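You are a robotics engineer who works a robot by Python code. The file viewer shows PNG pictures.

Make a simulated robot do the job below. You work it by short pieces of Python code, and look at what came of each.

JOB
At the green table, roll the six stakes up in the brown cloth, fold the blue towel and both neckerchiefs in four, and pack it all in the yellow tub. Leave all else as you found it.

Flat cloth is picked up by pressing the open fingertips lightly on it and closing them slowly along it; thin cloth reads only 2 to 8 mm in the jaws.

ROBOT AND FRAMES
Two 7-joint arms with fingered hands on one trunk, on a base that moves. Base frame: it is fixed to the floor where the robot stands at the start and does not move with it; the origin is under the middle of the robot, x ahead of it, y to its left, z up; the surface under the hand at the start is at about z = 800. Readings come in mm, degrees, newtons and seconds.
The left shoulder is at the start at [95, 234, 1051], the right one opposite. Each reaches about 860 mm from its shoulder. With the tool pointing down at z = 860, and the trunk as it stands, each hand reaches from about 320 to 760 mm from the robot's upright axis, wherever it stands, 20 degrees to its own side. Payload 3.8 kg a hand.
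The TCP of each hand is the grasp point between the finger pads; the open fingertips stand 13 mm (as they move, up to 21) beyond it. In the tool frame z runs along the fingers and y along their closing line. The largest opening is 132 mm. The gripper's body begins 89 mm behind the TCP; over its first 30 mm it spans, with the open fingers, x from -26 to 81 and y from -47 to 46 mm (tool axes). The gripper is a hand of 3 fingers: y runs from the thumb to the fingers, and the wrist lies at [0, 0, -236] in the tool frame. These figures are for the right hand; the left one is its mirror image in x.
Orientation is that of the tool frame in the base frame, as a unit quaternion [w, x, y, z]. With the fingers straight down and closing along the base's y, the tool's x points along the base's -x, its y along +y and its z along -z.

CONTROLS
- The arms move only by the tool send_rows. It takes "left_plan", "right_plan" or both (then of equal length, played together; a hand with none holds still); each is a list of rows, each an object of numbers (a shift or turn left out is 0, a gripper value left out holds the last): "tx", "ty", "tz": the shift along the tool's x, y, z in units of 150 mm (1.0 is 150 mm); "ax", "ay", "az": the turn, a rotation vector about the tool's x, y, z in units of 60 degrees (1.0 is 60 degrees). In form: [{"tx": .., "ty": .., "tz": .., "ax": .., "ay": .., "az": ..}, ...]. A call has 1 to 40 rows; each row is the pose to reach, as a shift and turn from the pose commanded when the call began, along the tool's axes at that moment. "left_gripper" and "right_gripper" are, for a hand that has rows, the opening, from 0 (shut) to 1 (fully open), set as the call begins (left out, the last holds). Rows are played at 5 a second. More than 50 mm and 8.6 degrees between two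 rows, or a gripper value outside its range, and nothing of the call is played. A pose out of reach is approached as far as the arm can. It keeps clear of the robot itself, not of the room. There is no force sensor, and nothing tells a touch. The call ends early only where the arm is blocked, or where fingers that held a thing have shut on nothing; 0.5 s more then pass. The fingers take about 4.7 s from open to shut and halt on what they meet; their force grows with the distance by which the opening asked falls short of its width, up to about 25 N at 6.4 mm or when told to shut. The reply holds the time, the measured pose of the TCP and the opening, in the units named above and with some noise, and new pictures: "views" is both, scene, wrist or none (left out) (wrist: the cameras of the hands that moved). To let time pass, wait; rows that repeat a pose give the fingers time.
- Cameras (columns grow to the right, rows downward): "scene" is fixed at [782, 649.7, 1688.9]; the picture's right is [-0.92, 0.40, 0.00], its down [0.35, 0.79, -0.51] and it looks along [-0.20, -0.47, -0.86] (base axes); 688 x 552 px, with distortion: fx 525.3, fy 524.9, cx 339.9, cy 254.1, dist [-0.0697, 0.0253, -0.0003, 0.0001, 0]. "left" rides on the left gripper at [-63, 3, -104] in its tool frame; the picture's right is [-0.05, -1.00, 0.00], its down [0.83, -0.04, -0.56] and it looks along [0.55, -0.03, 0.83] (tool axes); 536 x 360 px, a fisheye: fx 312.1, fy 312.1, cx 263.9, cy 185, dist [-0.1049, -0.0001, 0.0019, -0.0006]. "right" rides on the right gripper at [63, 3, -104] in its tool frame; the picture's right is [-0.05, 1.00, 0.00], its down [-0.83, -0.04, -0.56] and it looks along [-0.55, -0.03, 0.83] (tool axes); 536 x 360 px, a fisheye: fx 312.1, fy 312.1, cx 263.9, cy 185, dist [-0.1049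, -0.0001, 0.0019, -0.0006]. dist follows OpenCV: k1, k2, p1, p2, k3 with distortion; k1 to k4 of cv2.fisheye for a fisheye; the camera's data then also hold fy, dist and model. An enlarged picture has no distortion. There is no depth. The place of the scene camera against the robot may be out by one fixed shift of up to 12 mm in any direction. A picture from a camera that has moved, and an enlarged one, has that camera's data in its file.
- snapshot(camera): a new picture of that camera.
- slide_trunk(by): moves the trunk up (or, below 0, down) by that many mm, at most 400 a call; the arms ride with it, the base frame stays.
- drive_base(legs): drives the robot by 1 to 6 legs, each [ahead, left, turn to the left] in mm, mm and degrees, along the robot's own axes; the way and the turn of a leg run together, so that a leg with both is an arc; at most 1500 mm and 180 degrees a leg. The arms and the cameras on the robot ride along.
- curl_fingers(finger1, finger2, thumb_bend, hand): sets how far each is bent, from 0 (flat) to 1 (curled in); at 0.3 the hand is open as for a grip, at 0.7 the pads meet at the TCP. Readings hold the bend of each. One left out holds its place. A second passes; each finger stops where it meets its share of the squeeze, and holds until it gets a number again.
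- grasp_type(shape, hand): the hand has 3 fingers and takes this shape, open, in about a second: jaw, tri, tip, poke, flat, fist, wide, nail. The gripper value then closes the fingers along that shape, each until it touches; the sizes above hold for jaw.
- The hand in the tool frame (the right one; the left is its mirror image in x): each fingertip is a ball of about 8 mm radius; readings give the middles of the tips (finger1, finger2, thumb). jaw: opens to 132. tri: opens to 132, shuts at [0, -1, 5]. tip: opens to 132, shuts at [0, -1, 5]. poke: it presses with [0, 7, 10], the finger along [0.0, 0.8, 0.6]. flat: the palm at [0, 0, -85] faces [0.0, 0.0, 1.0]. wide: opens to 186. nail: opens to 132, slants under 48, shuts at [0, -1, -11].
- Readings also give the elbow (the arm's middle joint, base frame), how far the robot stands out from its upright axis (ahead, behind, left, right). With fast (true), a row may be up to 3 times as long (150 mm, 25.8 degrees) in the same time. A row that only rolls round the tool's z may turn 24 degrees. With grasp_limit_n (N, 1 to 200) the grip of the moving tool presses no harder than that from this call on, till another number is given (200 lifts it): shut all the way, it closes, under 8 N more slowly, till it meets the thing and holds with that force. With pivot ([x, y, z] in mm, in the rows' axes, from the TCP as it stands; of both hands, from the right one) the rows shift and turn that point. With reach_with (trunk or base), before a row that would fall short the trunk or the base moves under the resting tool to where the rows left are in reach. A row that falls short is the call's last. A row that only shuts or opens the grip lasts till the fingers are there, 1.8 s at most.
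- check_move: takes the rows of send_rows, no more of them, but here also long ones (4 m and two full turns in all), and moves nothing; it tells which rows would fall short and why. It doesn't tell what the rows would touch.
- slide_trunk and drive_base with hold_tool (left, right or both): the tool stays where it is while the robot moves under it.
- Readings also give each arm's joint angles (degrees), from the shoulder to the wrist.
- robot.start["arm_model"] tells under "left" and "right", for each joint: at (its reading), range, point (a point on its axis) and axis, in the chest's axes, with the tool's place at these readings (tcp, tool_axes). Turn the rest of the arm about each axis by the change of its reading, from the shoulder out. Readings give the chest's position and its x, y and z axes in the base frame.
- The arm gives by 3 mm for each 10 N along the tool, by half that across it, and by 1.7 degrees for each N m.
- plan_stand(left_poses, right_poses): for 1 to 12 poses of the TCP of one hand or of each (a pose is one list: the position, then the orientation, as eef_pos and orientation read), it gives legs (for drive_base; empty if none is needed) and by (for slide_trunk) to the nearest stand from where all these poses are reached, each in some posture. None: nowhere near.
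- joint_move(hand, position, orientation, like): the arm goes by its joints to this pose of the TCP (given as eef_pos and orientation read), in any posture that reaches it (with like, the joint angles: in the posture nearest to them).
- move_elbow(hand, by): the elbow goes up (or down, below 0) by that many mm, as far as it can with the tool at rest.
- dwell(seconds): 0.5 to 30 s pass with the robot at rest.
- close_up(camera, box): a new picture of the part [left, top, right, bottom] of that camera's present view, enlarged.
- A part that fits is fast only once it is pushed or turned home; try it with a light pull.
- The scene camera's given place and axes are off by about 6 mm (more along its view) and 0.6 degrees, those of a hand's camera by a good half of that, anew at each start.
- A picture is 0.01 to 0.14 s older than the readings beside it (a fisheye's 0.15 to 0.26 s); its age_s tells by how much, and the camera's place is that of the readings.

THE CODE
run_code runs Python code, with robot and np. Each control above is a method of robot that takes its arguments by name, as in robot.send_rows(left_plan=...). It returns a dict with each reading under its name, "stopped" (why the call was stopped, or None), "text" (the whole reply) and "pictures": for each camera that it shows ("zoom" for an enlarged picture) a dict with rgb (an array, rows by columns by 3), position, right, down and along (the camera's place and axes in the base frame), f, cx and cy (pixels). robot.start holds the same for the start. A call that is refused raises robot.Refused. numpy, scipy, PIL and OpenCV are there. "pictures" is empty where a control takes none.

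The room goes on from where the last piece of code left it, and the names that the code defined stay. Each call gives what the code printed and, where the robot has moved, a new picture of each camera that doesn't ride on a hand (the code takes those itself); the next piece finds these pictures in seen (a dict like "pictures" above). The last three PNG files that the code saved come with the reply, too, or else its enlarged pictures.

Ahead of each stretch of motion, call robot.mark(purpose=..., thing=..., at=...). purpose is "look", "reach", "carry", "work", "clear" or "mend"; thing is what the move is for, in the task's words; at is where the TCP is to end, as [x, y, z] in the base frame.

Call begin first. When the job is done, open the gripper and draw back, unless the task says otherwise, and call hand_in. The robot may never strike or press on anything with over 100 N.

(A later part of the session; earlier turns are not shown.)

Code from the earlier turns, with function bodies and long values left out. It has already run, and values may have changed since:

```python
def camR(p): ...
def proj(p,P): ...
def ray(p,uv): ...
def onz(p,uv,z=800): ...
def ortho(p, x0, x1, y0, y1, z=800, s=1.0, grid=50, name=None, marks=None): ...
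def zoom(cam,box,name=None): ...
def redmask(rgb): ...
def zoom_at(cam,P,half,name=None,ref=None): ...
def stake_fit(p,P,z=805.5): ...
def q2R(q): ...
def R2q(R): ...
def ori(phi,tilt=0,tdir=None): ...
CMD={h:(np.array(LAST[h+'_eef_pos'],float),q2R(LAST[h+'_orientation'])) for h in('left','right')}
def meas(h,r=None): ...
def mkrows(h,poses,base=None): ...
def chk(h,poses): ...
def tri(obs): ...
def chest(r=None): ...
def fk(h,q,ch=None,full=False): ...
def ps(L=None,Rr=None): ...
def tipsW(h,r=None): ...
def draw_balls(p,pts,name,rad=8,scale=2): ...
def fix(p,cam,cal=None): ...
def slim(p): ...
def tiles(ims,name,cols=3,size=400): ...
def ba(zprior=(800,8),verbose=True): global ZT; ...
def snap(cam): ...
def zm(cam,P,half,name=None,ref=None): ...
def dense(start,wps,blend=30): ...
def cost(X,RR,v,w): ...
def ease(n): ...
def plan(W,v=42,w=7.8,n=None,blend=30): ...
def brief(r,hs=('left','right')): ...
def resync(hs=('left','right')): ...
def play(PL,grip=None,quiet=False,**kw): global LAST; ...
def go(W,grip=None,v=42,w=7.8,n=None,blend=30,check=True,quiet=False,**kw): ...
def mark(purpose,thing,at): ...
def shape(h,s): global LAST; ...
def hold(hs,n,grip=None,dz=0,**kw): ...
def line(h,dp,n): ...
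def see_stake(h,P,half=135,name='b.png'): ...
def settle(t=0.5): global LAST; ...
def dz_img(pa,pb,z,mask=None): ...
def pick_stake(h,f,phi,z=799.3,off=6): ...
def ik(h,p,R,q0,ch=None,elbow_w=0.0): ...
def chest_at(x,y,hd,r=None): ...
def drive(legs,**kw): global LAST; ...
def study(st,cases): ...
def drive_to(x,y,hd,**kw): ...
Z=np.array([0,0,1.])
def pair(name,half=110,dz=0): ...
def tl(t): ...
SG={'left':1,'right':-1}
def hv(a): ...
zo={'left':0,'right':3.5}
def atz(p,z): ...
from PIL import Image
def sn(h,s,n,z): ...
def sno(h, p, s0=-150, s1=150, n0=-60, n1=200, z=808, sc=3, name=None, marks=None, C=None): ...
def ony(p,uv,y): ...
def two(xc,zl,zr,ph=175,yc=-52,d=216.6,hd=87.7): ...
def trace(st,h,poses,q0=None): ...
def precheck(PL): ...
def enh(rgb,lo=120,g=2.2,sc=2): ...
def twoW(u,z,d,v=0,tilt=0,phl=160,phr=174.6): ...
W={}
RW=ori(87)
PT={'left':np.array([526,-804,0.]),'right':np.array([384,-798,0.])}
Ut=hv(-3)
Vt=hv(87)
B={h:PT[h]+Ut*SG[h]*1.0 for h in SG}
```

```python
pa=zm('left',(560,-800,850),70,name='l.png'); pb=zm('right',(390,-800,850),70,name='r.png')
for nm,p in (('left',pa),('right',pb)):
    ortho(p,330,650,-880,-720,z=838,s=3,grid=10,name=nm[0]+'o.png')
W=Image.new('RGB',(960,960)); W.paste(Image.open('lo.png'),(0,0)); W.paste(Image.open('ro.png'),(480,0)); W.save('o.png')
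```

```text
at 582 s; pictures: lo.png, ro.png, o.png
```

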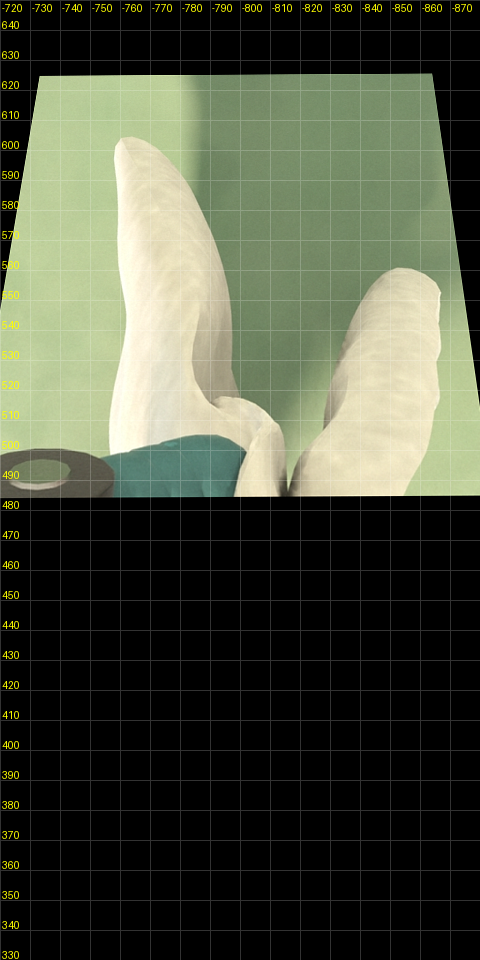

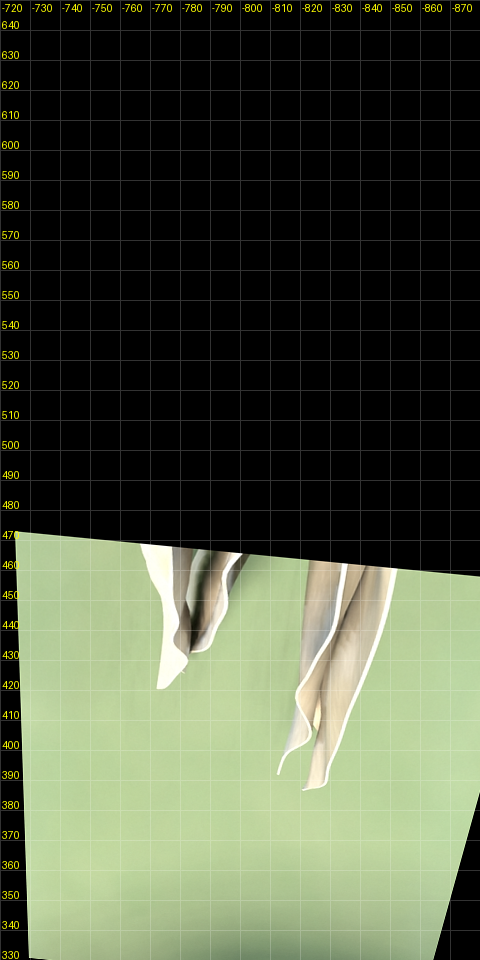

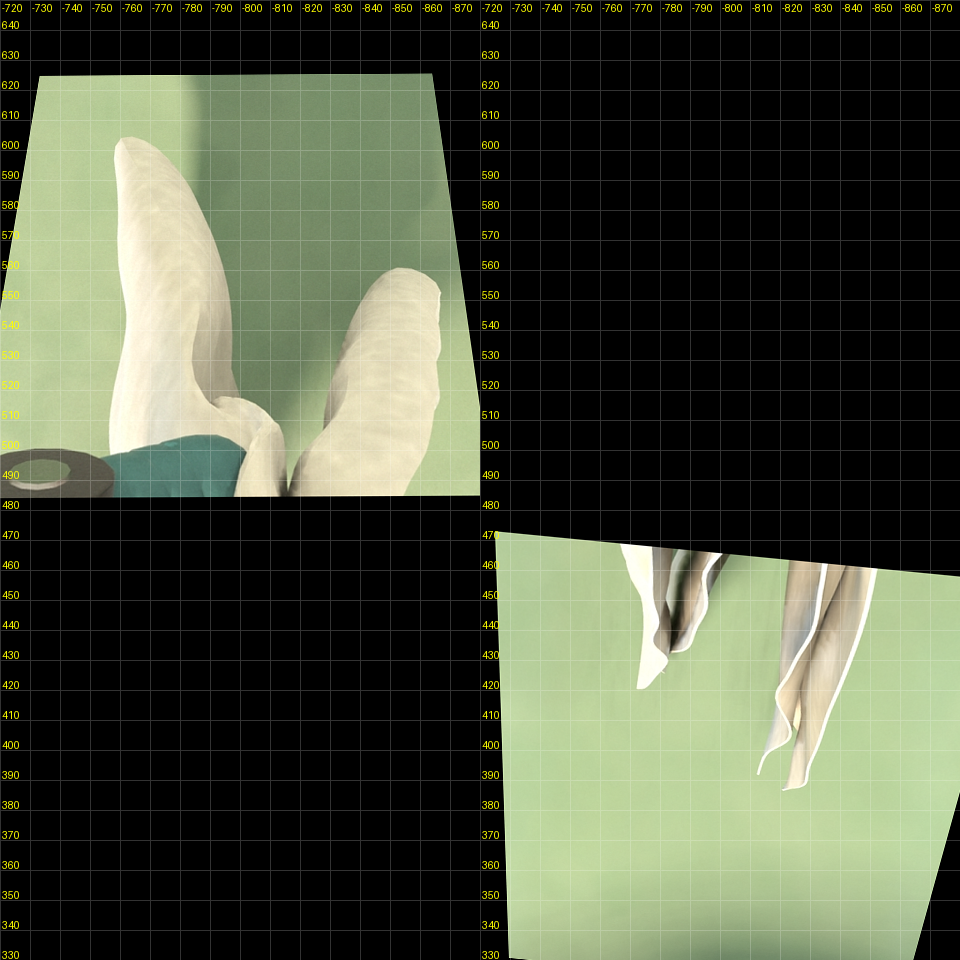

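```python
B={h:atz(CMD[h][0],0) for h in SG}
pth=[(-22,1020),(-14,1003),(35,965),(105,905),(165,848),(188,823)]
go({h:[(atz(B[h]+Vt*d,z+zo[h]*0.7),RW) for d,z in pth] for h in SG},v=28,blend=14)
p,R=CMD['right']
mark('reach','upper corner of the white neckerchief',(410,-750,815))
play({'right':[(p+Vt*2+Z*0.5,R),(p+Vt*6+Z*3,R),(p+Vt*10+Z*9,R),(p+Vt*12+Z*22,R),(p+Vt*12+Z*42,R)]},grip={'right':30},quiet=True)
go({'right':[((400,-660,905),RW),((395,-745,905),RW)]},v=34)
settle()
ortho(snap('right'),340,640,-860,-560,z=807,s=3,grid=20,name='r.png')
ws=zm('scene',(490,-680,810),60); _=ortho(ws,340,640,-860,-560,z=805,s=3,grid=20,name='c.png')
```

```text
left: pos [ 561.8 -618.8  824.4] err [-0.  -1.2  1.4] rot_err 0.4 w 1.4 bend [0.7, 0.7, 0.69] tips [[-12.2, 8.6, 5.3], [11.6, 7.2, 5.1], [0.2, -10.0, 3.6]] q [92.8, 57.1, -84.9, 91.1, -90.3, 73.4, -33.5]
right: pos [ 416.6 -612.3  825.8] err [-1.2 -0.8  0.3] rot_err 0.4 w 4.0 bend [0.74, 0.74, 0.65] tips [[11.3, -2.2, 3.7], [-12.0, -1.8, 3.6], [-0.2, -14.1, 1.8]] q [107.0, 2.5, -86.4, 71.2, 89.9, -77.1, -1.6]
right: pos [ 393.7 -745.5  904.6] err [-1.3 -0.5 -0.4] rot_err 0.3 w 31.1 bend [0.61, 0.61, 0.6] tips [[11.4, 23.2, 4.2], [-11.6, 23.4, 5.7], [-0.6, -23.4, 3.7]] q [109.0, 29.8, -82.3, 105.6, 93.1, -80.8, 6.0]
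at 589 s; pictures: scene, r.png, c.png
```

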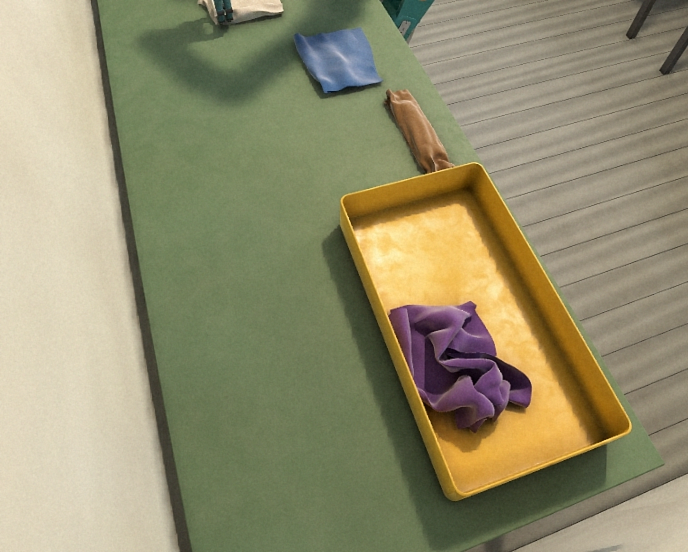

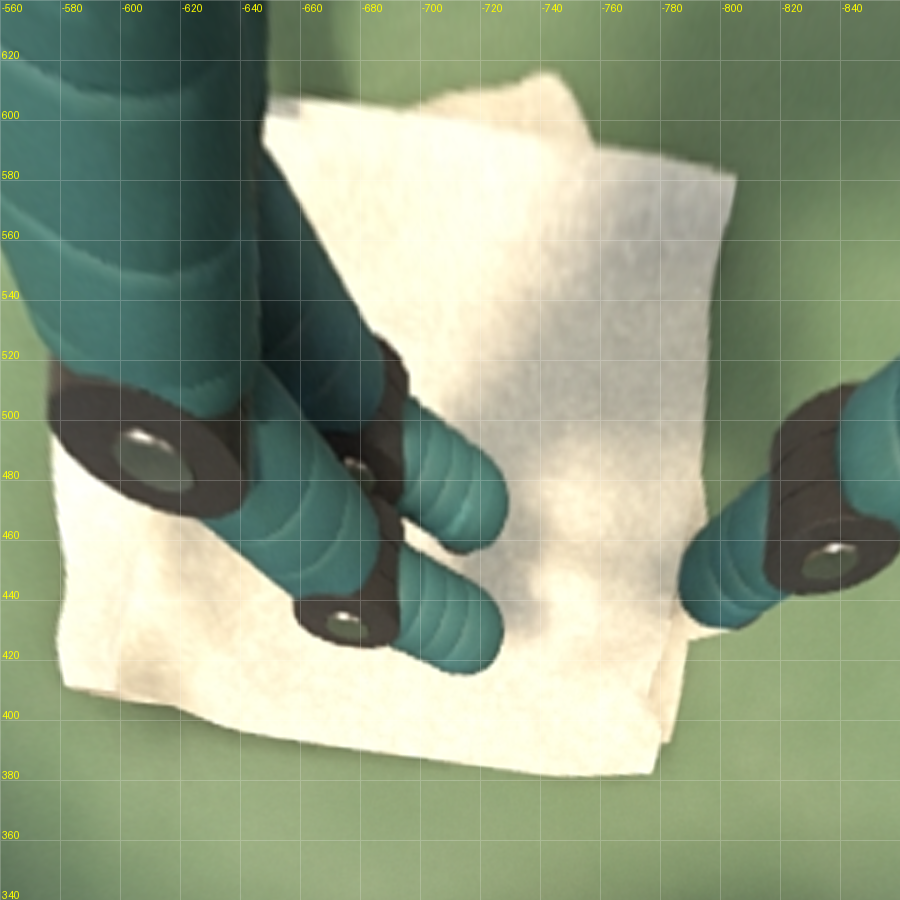

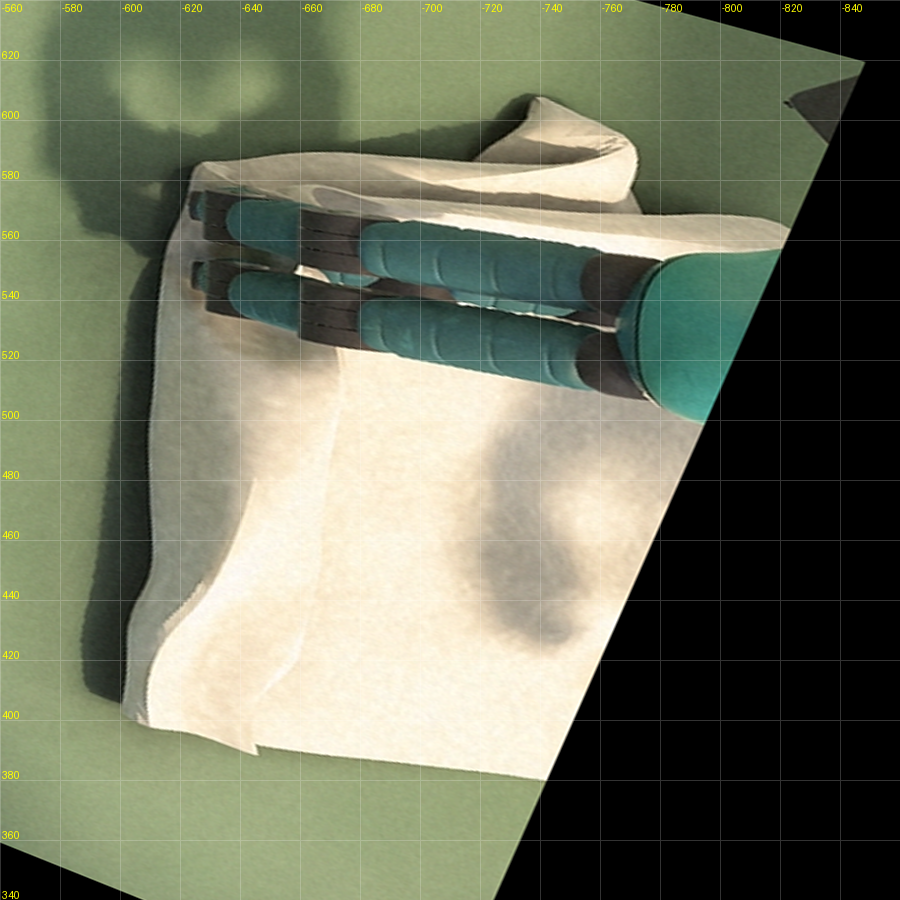

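```python
RK=ori(82); PK=np.array([402.5,-751.5,0.])
mark('mend','upper corner of the white neckerchief',atz(PK,813))
go({'right':[(atz(PK,835),RK),(atz(PK,813),RK)]},v=20,blend=4)
hold(['right'],8,{'right':0},grasp_limit_n=14)
settle()
pz=zm('right',tipsW('right').mean(0),120); enh(pz['rgb'],lo=80,g=1.6,sc=1.7).save('b.png')
```

```text
right: pos [ 402.1 -750.9  816.8] err [-0.4  0.6  3.8] rot_err 0.3 w 32.0 bend [0.61, 0.62, 0.6] tips [[12.2, 21.8, 4.9], [-12.6, 21.5, 4.1], [-0.4, -25.7, 3.8]] q [101.5, 26.8, -89.2, 101.5, 84.0, -74.3, 9.4]
right: pos [ 401.8 -750.4  814.6] err [-0.7  1.1  1.6] rot_err 0.4 w 9.0 bend [0.71, 0.71, 0.69] tips [[12.6, 5.6, 2.6], [-13.0, 8.1, 3.2], [0.4, -6.0, 0.5]] q [101.4, 26.7, -89.4, 101.4, 83.8, -74.2, 9.5]
at 593 s; pictures: scene, b.png
```

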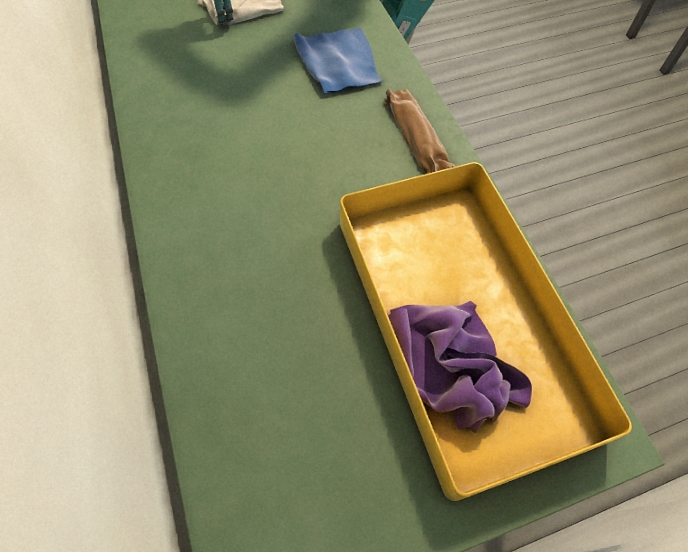

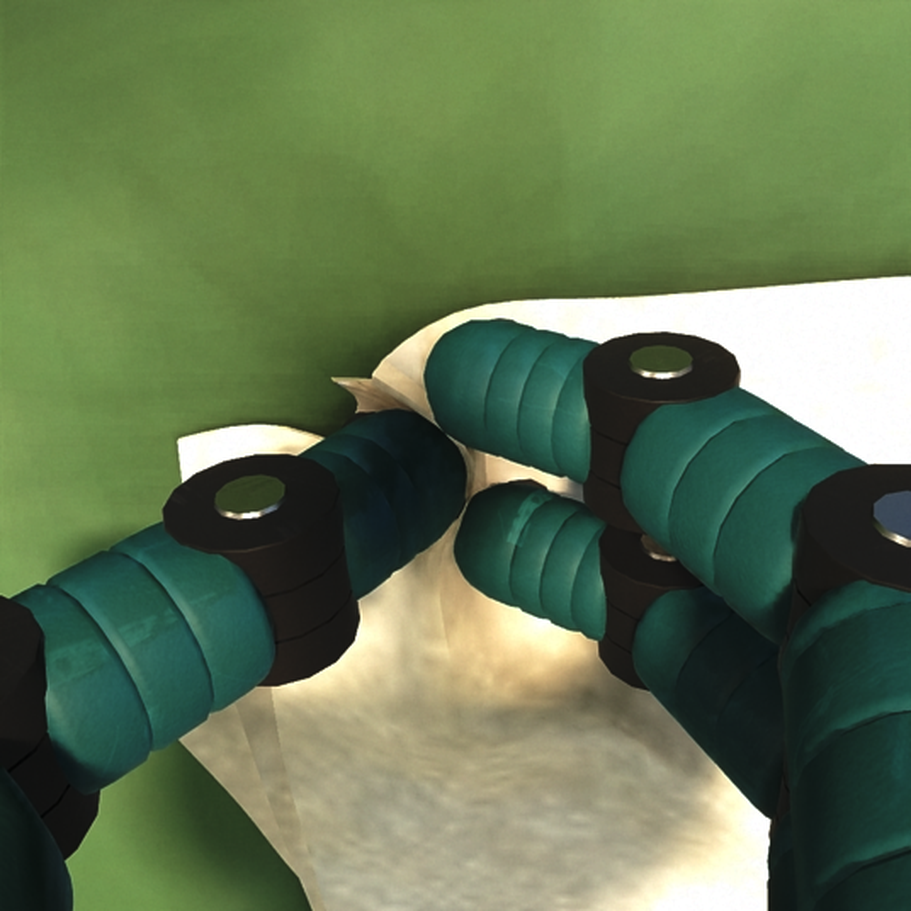

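```python
p,R=CMD['right']
play({'right':[(p+[0,0,3],R),(p+[1,-2,8],R),(p+[4,-6,15],R),(p+[10,-12,22],R),(p+[18,-20,26],R)]})
settle()
pz=zm('right',tipsW('right').mean(0),150); enh(pz['rgb'],lo=80,g=1.6,sc=1.7).save('b.png')
_=ortho(snap('right'),340,640,-860,-560,z=807,s=3,grid=20,name='r.png',marks=tipsW('right'))
```

```text
right: pos [ 419.8 -772.4  839.3] err [-0.7 -0.9  0.3] rot_err 0.3 w 7.4 bend [0.71, 0.71, 0.69] tips [[12.6, 5.6, 2.6], [-12.2, 7.1, 3.2], [-0.4, -5.8, 0.5]] q [102.7, 31.1, -87.4, 102.0, 86.8, -76.0, 5.4]
at 595 s; pictures: scene, b.png, r.png
```

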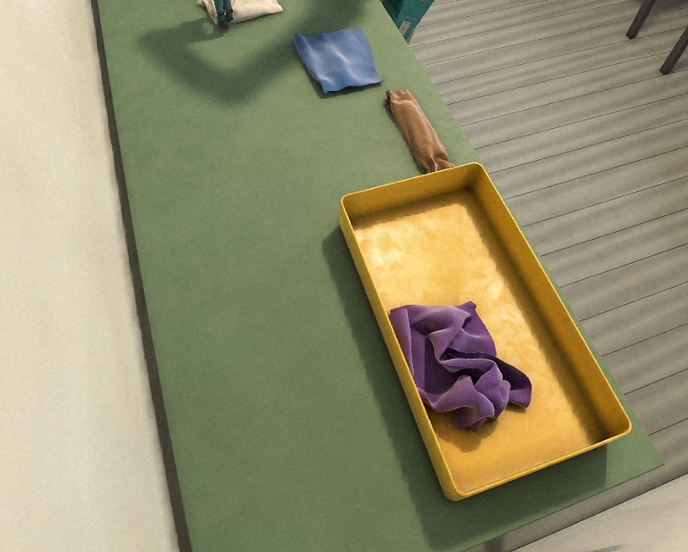

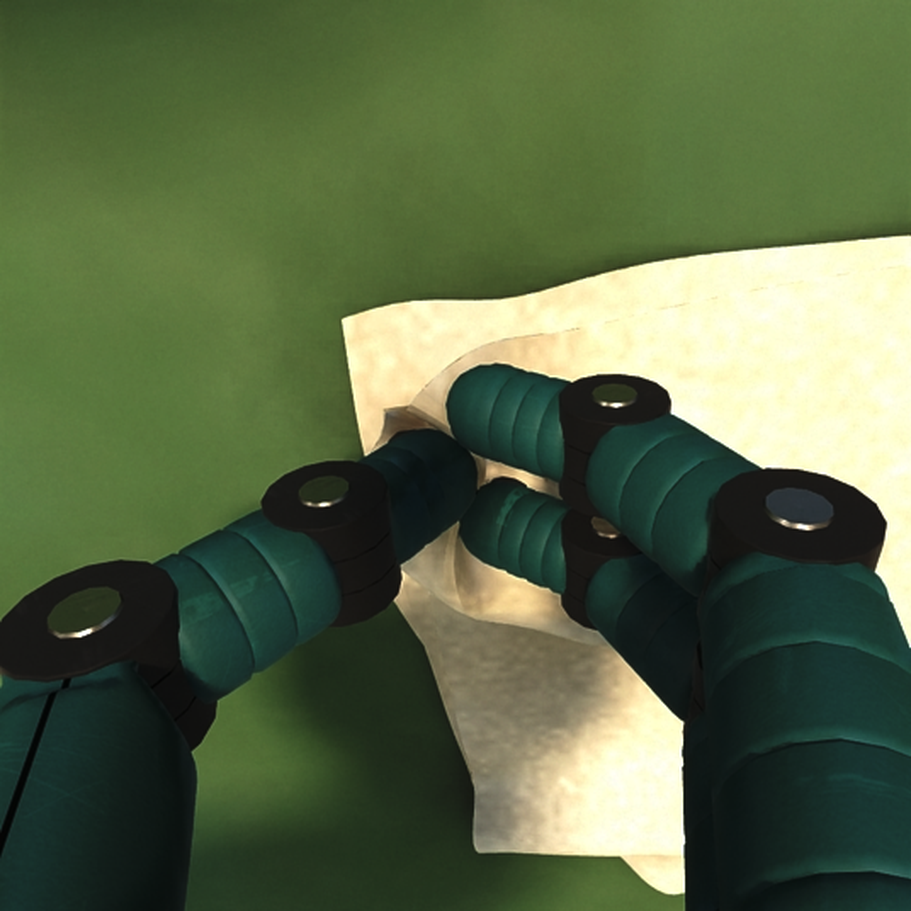

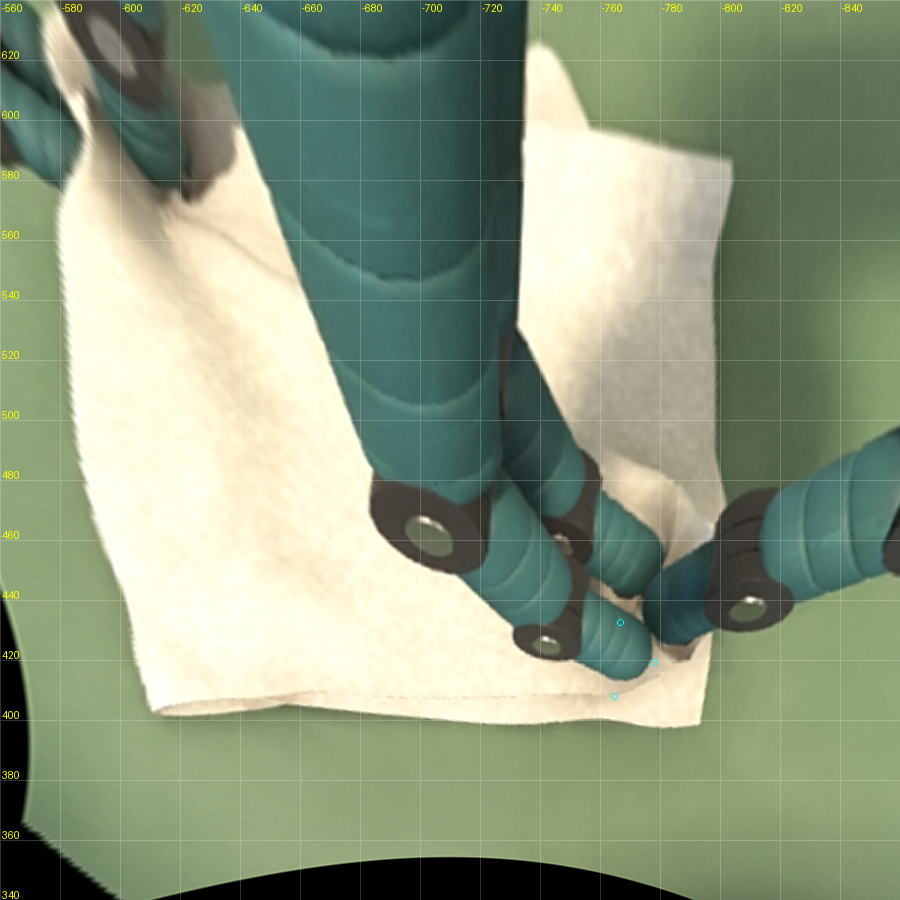

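```python
p,R=CMD['right']
play({'right':[(p+[-2,0,-6],R),(p+[-4,1,-12],R),(p+[-5,2,-17],R)]},quiet=True)
W={}
for h,d in (('left',Vt),('right',-hv(82))):
    p,R=CMD[h]
    W[h]=[(p+d*2+Z*0.5,R),(p+d*5+Z*3,R),(p+d*8+Z*9,R),(p+d*10+Z*22,R),(p+d*10+Z*42,R)]
play(W,grip={'left':40,'right':40},quiet=True)
go({'left':[((560,-660,905),RW),((552,-745,905),RW)],'right':[((412,-765,895),RW),((405,-745,905),RW)]},v=30)
settle()
ortho(snap('right'),340,640,-860,-560,z=807,s=3,grid=20,name='r.png')
ortho(snap('left'),340,640,-860,-560,z=804,s=3,grid=20,name='l.png')
ws=zm('scene',(490,-680,810),55,name='c.png')
```

```text
left: pos [ 551.5 -745.7  904.8] err [-0.5 -0.7 -0.2] rot_err 0.4 w 40.7 bend [0.58, 0.58, 0.58] tips [[-11.7, 28.2, 5.5], [11.7, 27.8, 4.7], [0.9, -28.5, 4.4]] q [104.1, 42.6, -82.3, 85.3, -84.8, 82.2, -23.2]
right: pos [ 404.3 -745.5  904.6] err [-0.7 -0.5 -0.4] rot_err 0.3 w 40.9 bend [0.58, 0.58, 0.57] tips [[11.5, 28.0, 5.1], [-11.4, 28.3, 4.7], [0.1, -28.8, 3.9]] q [109.7, 29.7, -83.3, 103.4, 93.9, -80.1, 4.0]
at 600 s; pictures: scene, r.png, l.png, c.png
```

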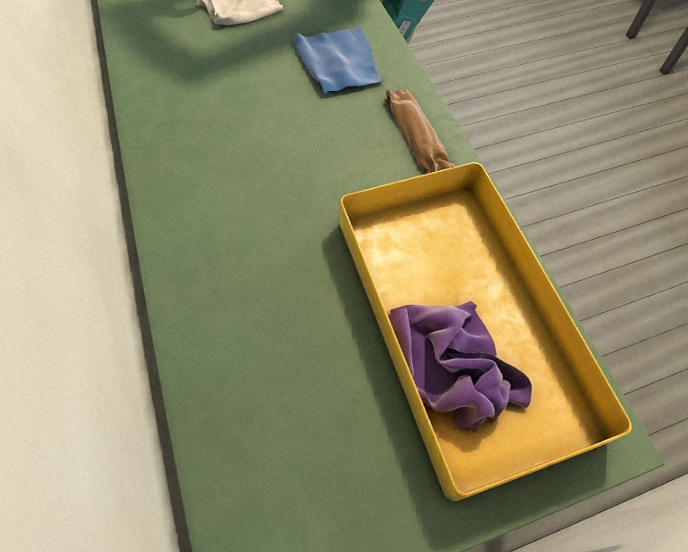

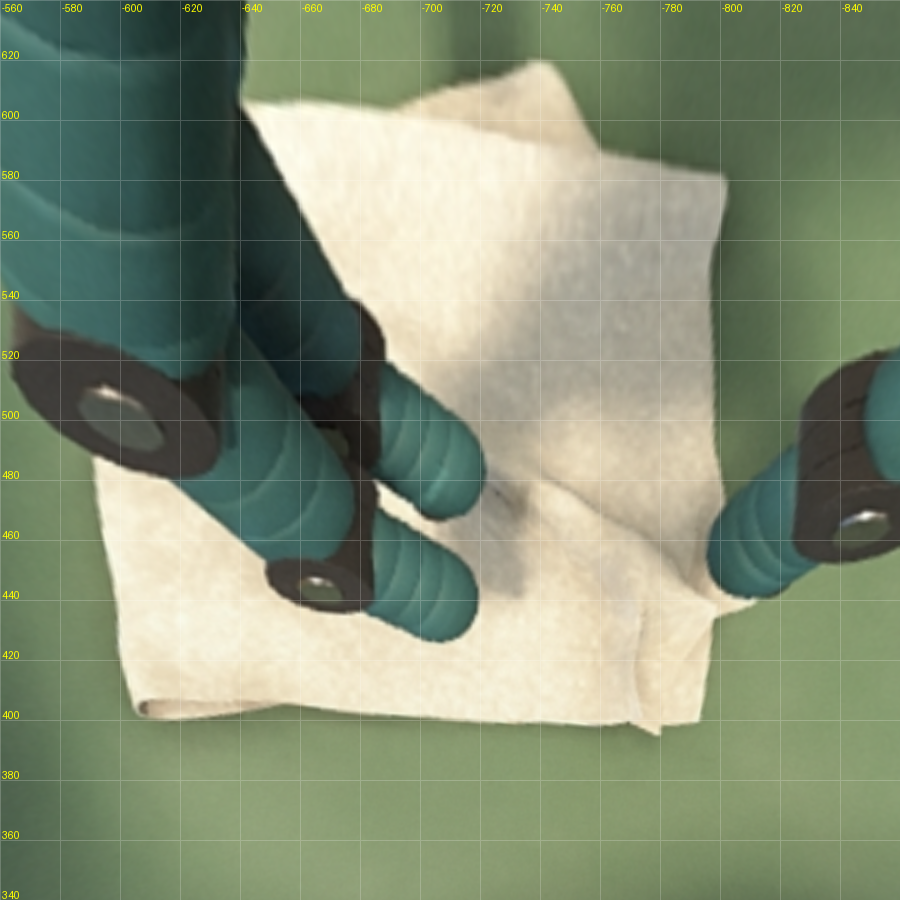

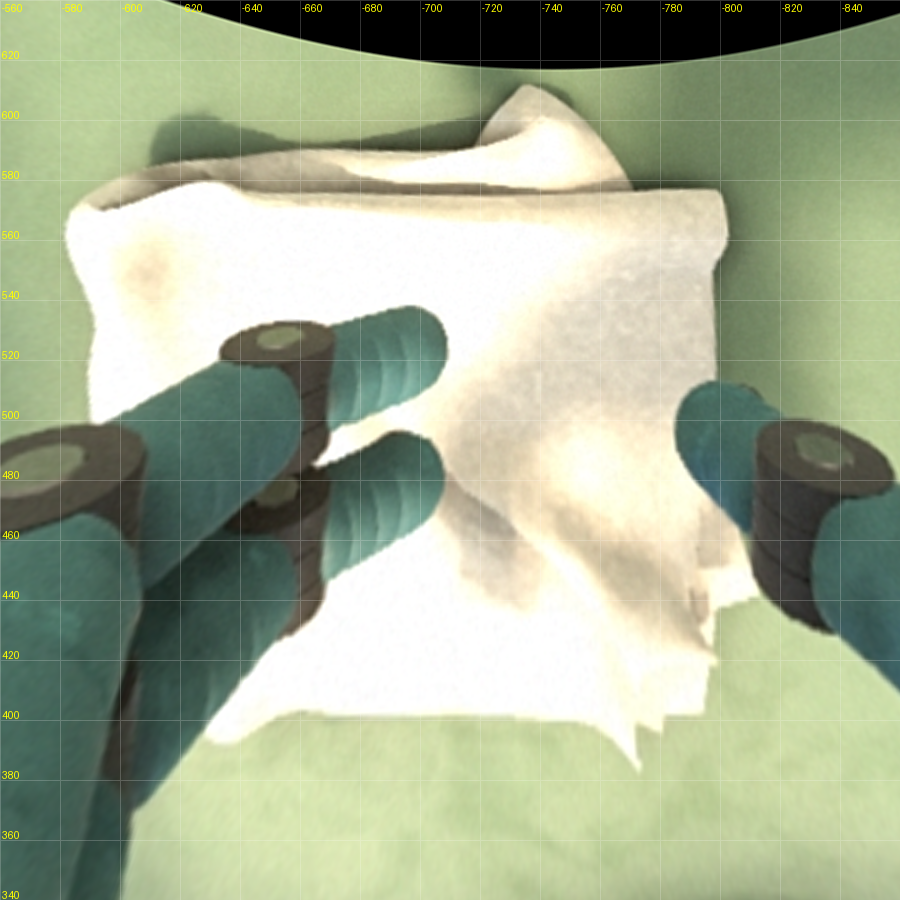

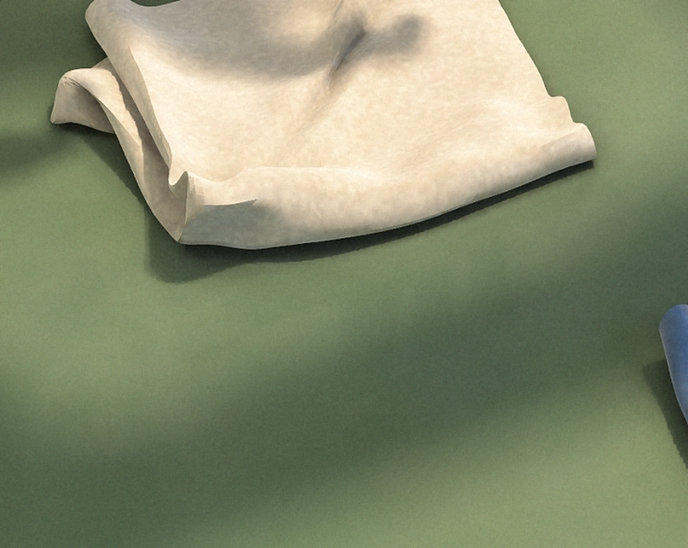

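```python
PL_=np.array([548,-791,0.]); RL=ori(3); PR_=np.array([410,-750,0.]); RR=ori(90)
mark('mend','upper half of the white neckerchief',atz(PR_,813))
go({'left':[((552,-775,890),ori(40)),(atz(PL_,866),RL)],'right':[(atz(PR_,868),RR)]},grip={'left':30,'right':42},v=30)
settle()
pz=zm('left',(548,-790,808),130); enh(pz['rgb'],lo=100,g=2,sc=1.7).save('b.png')
ortho(pz,490,630,-840,-720,z=806,s=6,grid=10,name='l.png',marks=list(tipsW('left')))
pz=zm('right',(415,-760,808),130)
_=ortho(pz,360,490,-830,-700,z=808,s=6,grid=10,name='r.png',marks=list(tipsW('right')))
```

```text
left: pos [ 547.8 -791.8  866. ] err [-0.2 -0.8  0. ] rot_err 0.3 w 29.2 bend [0.61, 0.61, 0.61] tips [[-12.0, 23.4, 5.9], [12.0, 23.4, 5.6], [0.3, -24.5, 4.6]] q [101.2, 33.6, -81.8, 78.6, -88.9, 81.0, -105.6]
right: pos [ 409.1 -750.2  867.2] err [-0.9 -0.2 -0.8] rot_err 0.3 w 42.5 bend [0.57, 0.58, 0.57] tips [[12.1, 28.8, 4.8], [-11.9, 29.4, 5.3], [0.1, -29.9, 4.3]] q [106.0, 29.0, -85.7, 102.5, 89.6, -77.5, 0.4]
at 603 s; pictures: scene, b.png, l.png, r.png
```

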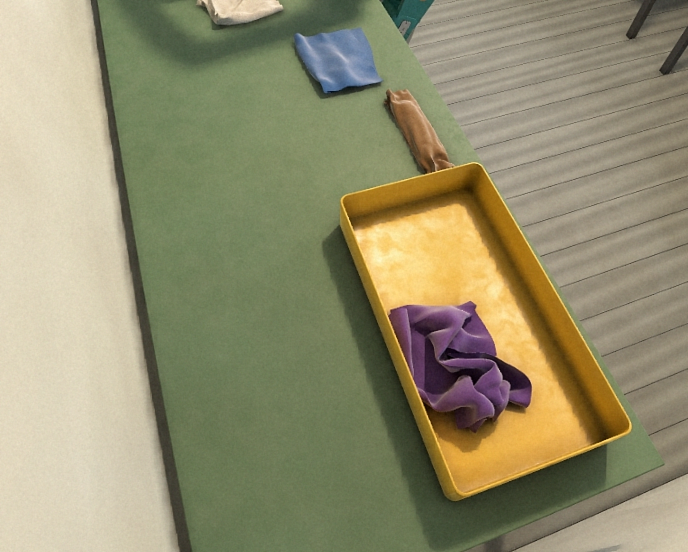

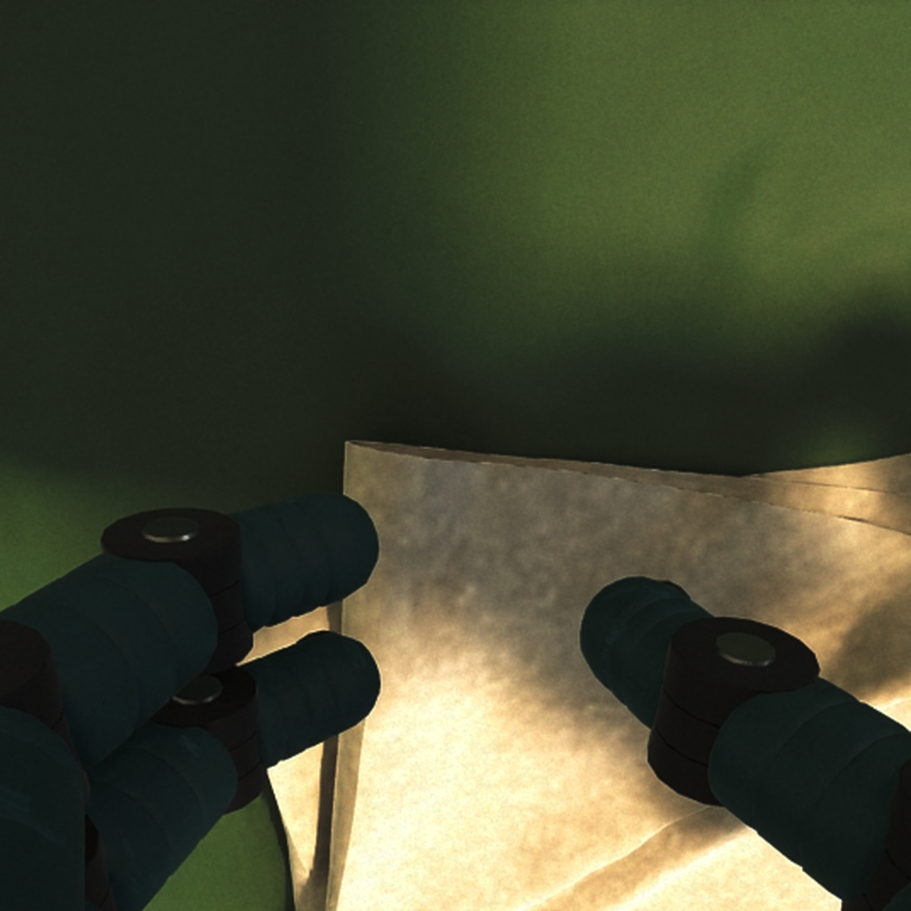

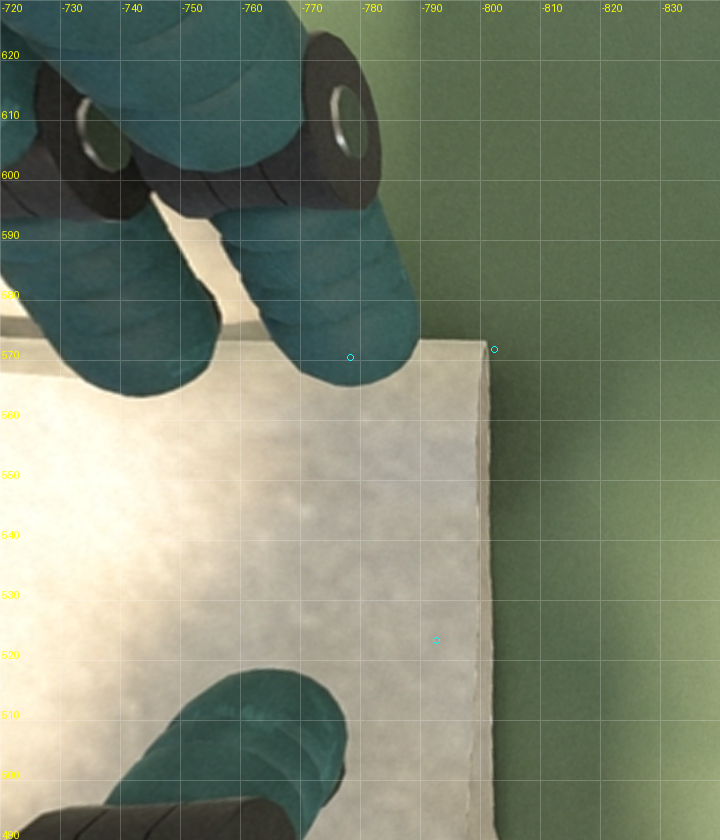

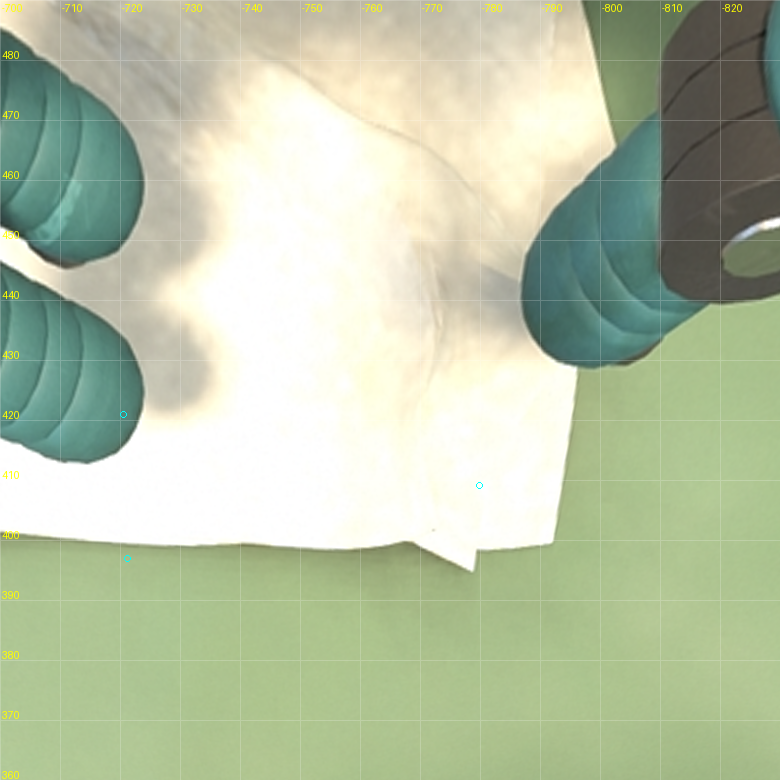

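```python
PL_=np.array([546.5,-793,0.]); PR_=np.array([411.5,-746,0.])
go({'left':[(atz(PL_,830),RL),(atz(PL_,811.2),RL)],'right':[(atz(PR_,832),RR),(atz(PR_,814.4),RR)]},v=14,blend=4)
hold(['left','right'],9,{'left':0,'right':0},grasp_limit_n=14)
settle(); pair('p.png',half=110)
```

```text
left: pos [ 546.6 -793.9  814. ] err [ 0.1 -0.9  2.8] rot_err 0.3 w 29.3 bend [0.61, 0.61, 0.61] tips [[-12.0, 23.4, 5.9], [12.0, 23.4, 5.6], [0.3, -24.5, 4.6]] q [97.0, 30.7, -84.0, 75.5, -92.2, 76.7, -106.3]
right: pos [ 410.7 -745.4  817.1] err [-0.8  0.6  2.7] rot_err 0.5 w 42.8 bend [0.58, 0.58, 0.57] tips [[12.3, 27.9, 4.5], [-11.8, 27.8, 4.7], [0.1, -29.9, 4.3]] q [101.4, 26.0, -88.9, 99.2, 84.2, -74.2, 0.0]
left: pos [ 546.5 -794.2  813.5] err [ 0.  -1.2  2.3] rot_err 0.2 w 0.0 bend [0.74, 0.72, 0.71] tips [[-11.2, -2.4, 4.5], [12.2, 3.7, 4.4], [0.0, -8.6, 2.8]] q [97.0, 30.9, -84.1, 75.9, -92.5, 76.5, -106.0]
right: pos [ 411.  -746.1  817.1] err [-0.5 -0.1  2.7] rot_err 0.2 w 0.5 bend [0.71, 0.69, 0.7] tips [[12.3, 5.4, 5.4], [-11.8, 9.6, 4.4], [0.1, -9.0, 4.2]] q [101.6, 25.8, -89.0, 99.0, 84.3, -74.6, 0.1]
at 610 s; pictures: scene, p.png
```

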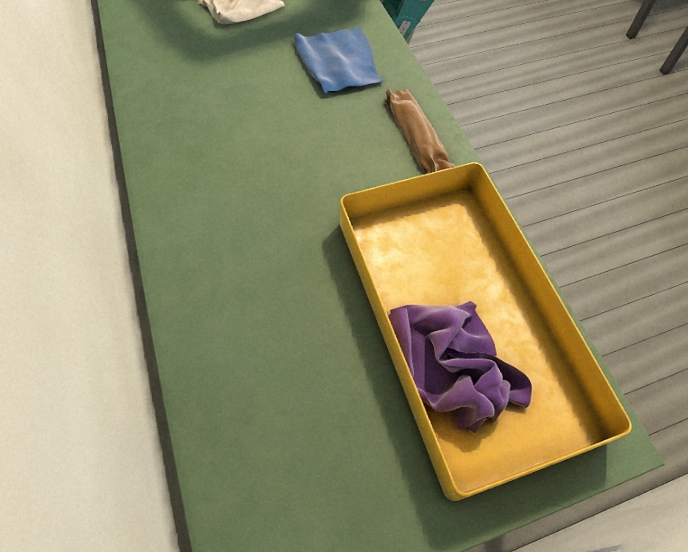

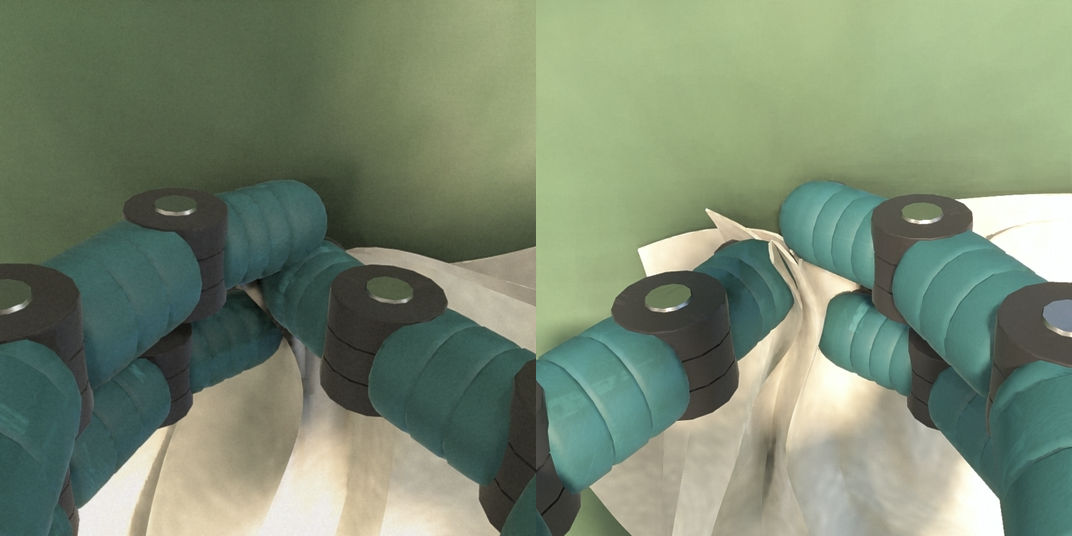

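```python
play({h:[(CMD[h][0]+Z*d+Vt*d*0.12,CMD[h][1]) for d in (3,8,16,26,36,44)] for h in SG})
settle(); pair('p.png',half=170,dz=-15)
ws=zm('scene',(490,-680,810),55,name='c.png')
```

```text
left: pos [ 547.6 -788.   855.4] err [ 0.8 -0.3  0.2] rot_err 0.2 w 0.0 bend [0.74, 0.72, 0.71] tips [[-11.2, -2.4, 4.5], [12.2, 3.7, 4.4], [0.7, -6.7, 3.8]] q [100.1, 33.9, -82.1, 79.1, -90.0, 80.0, -105.4]
right: pos [ 411.3 -741.2  858.8] err [-0.5 -0.5  0.4] rot_err 0.1 w 0.0 bend [0.71, 0.7, 0.7] tips [[12.3, 5.4, 5.4], [-11.8, 9.7, 3.5], [0.0, -7.7, 4.5]] q [105.6, 26.9, -86.2, 100.3, 89.0, -77.2, 0.2]
at 613 s; pictures: scene, p.png, c.png
```

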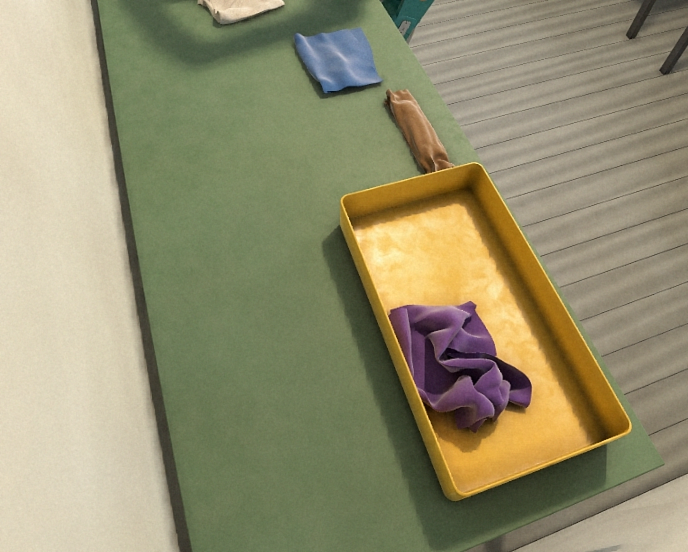

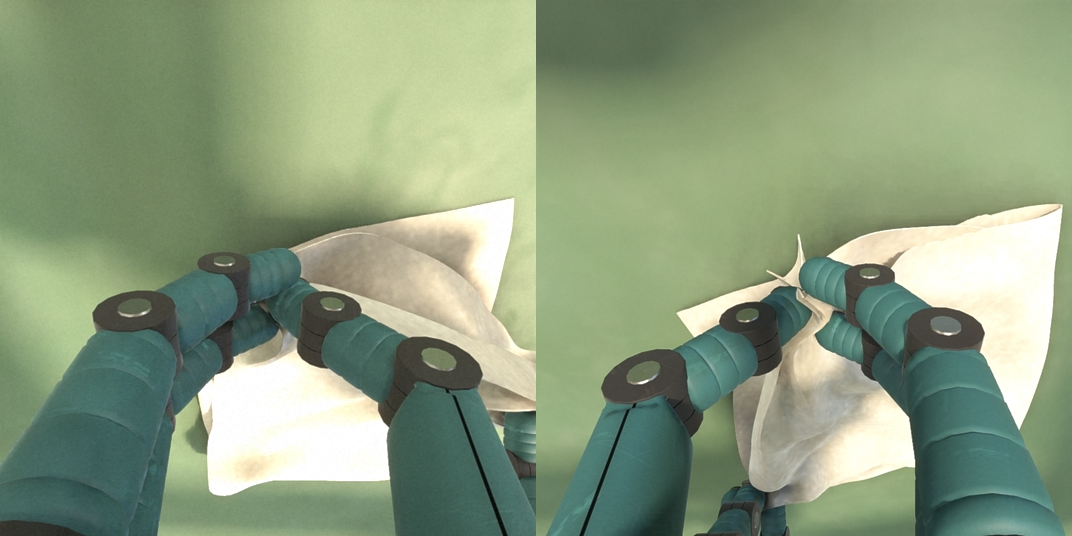

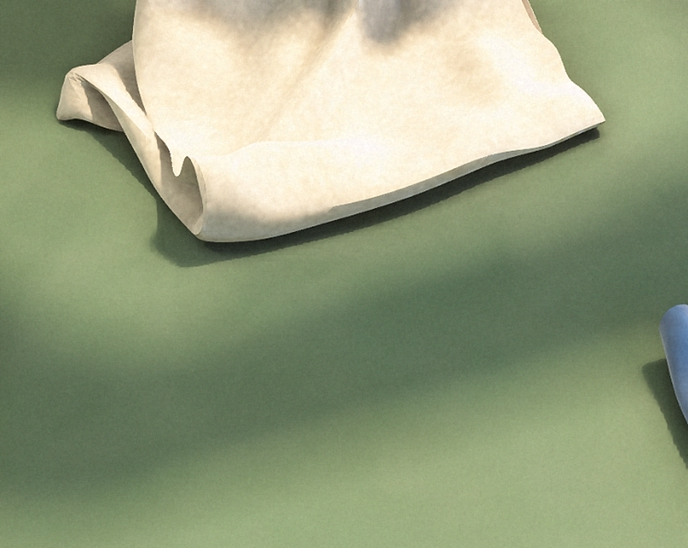

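```python
mark('work','fold the white neckerchief',(415,-765,822))
go({'left':[((550,-740,960),RL),((552,-740,1080),RL),((546,-815,1215),RL)],'right':[((414,-712,945),RR),((415,-722,1052),RR),((409,-802,1185),RR)]},v=32)
settle(); pair('p.png',half=120,dz=-200)
ws=zm('scene',(490,-700,830),70,name='c.png')
```

```text
left: pos [ 545.8 -816.  1215.1] err [-0.2 -1.   0.1] rot_err 0.2 w 0.0 bend [0.74, 0.71, 0.71] tips [[-11.2, -2.4, 4.5], [12.2, 3.7, 4.4], [0.7, -6.7, 3.8]] q [137.1, 28.0, -80.1, 44.9, -64.8, 110.0, -121.0]
right: pos [ 408.7 -802.5 1184.9] err [-0.3 -0.5 -0.1] rot_err 0.4 w 0.0 bend [0.71, 0.7, 0.7] tips [[12.3, 5.4, 5.4], [-11.8, 9.7, 3.5], [0.0, -7.7, 4.5]] q [132.1, 43.7, -68.0, 91.9, 120.9, -103.7, -11.7]
at 618 s; pictures: scene, p.png, c.png
```

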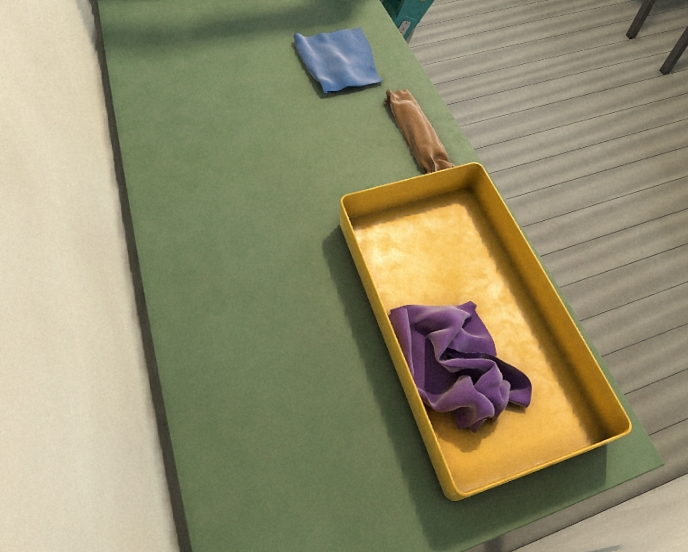

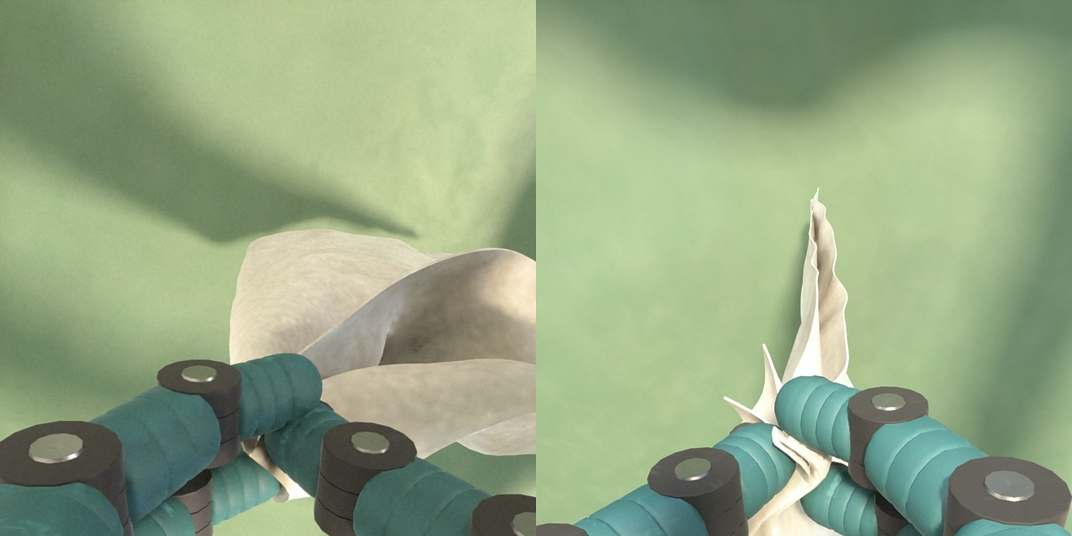

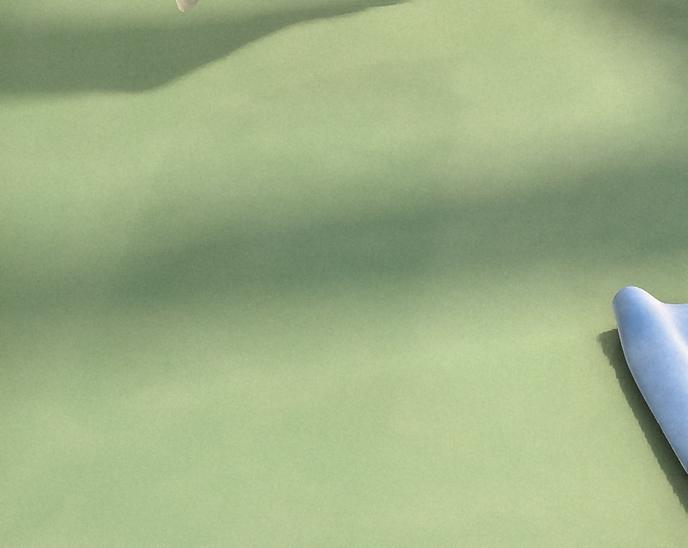

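```python
import inspect
print(CMD['left'][0],CMD['right'][0])
p=snap('scene')
from PIL import Image
Image.fromarray(p['rgb']).resize((1376,1104)).save('s.png')
```

```text
[ 546. -815. 1215.] [ 409. -802. 1185.]
at 621 s; pictures: s.png
```

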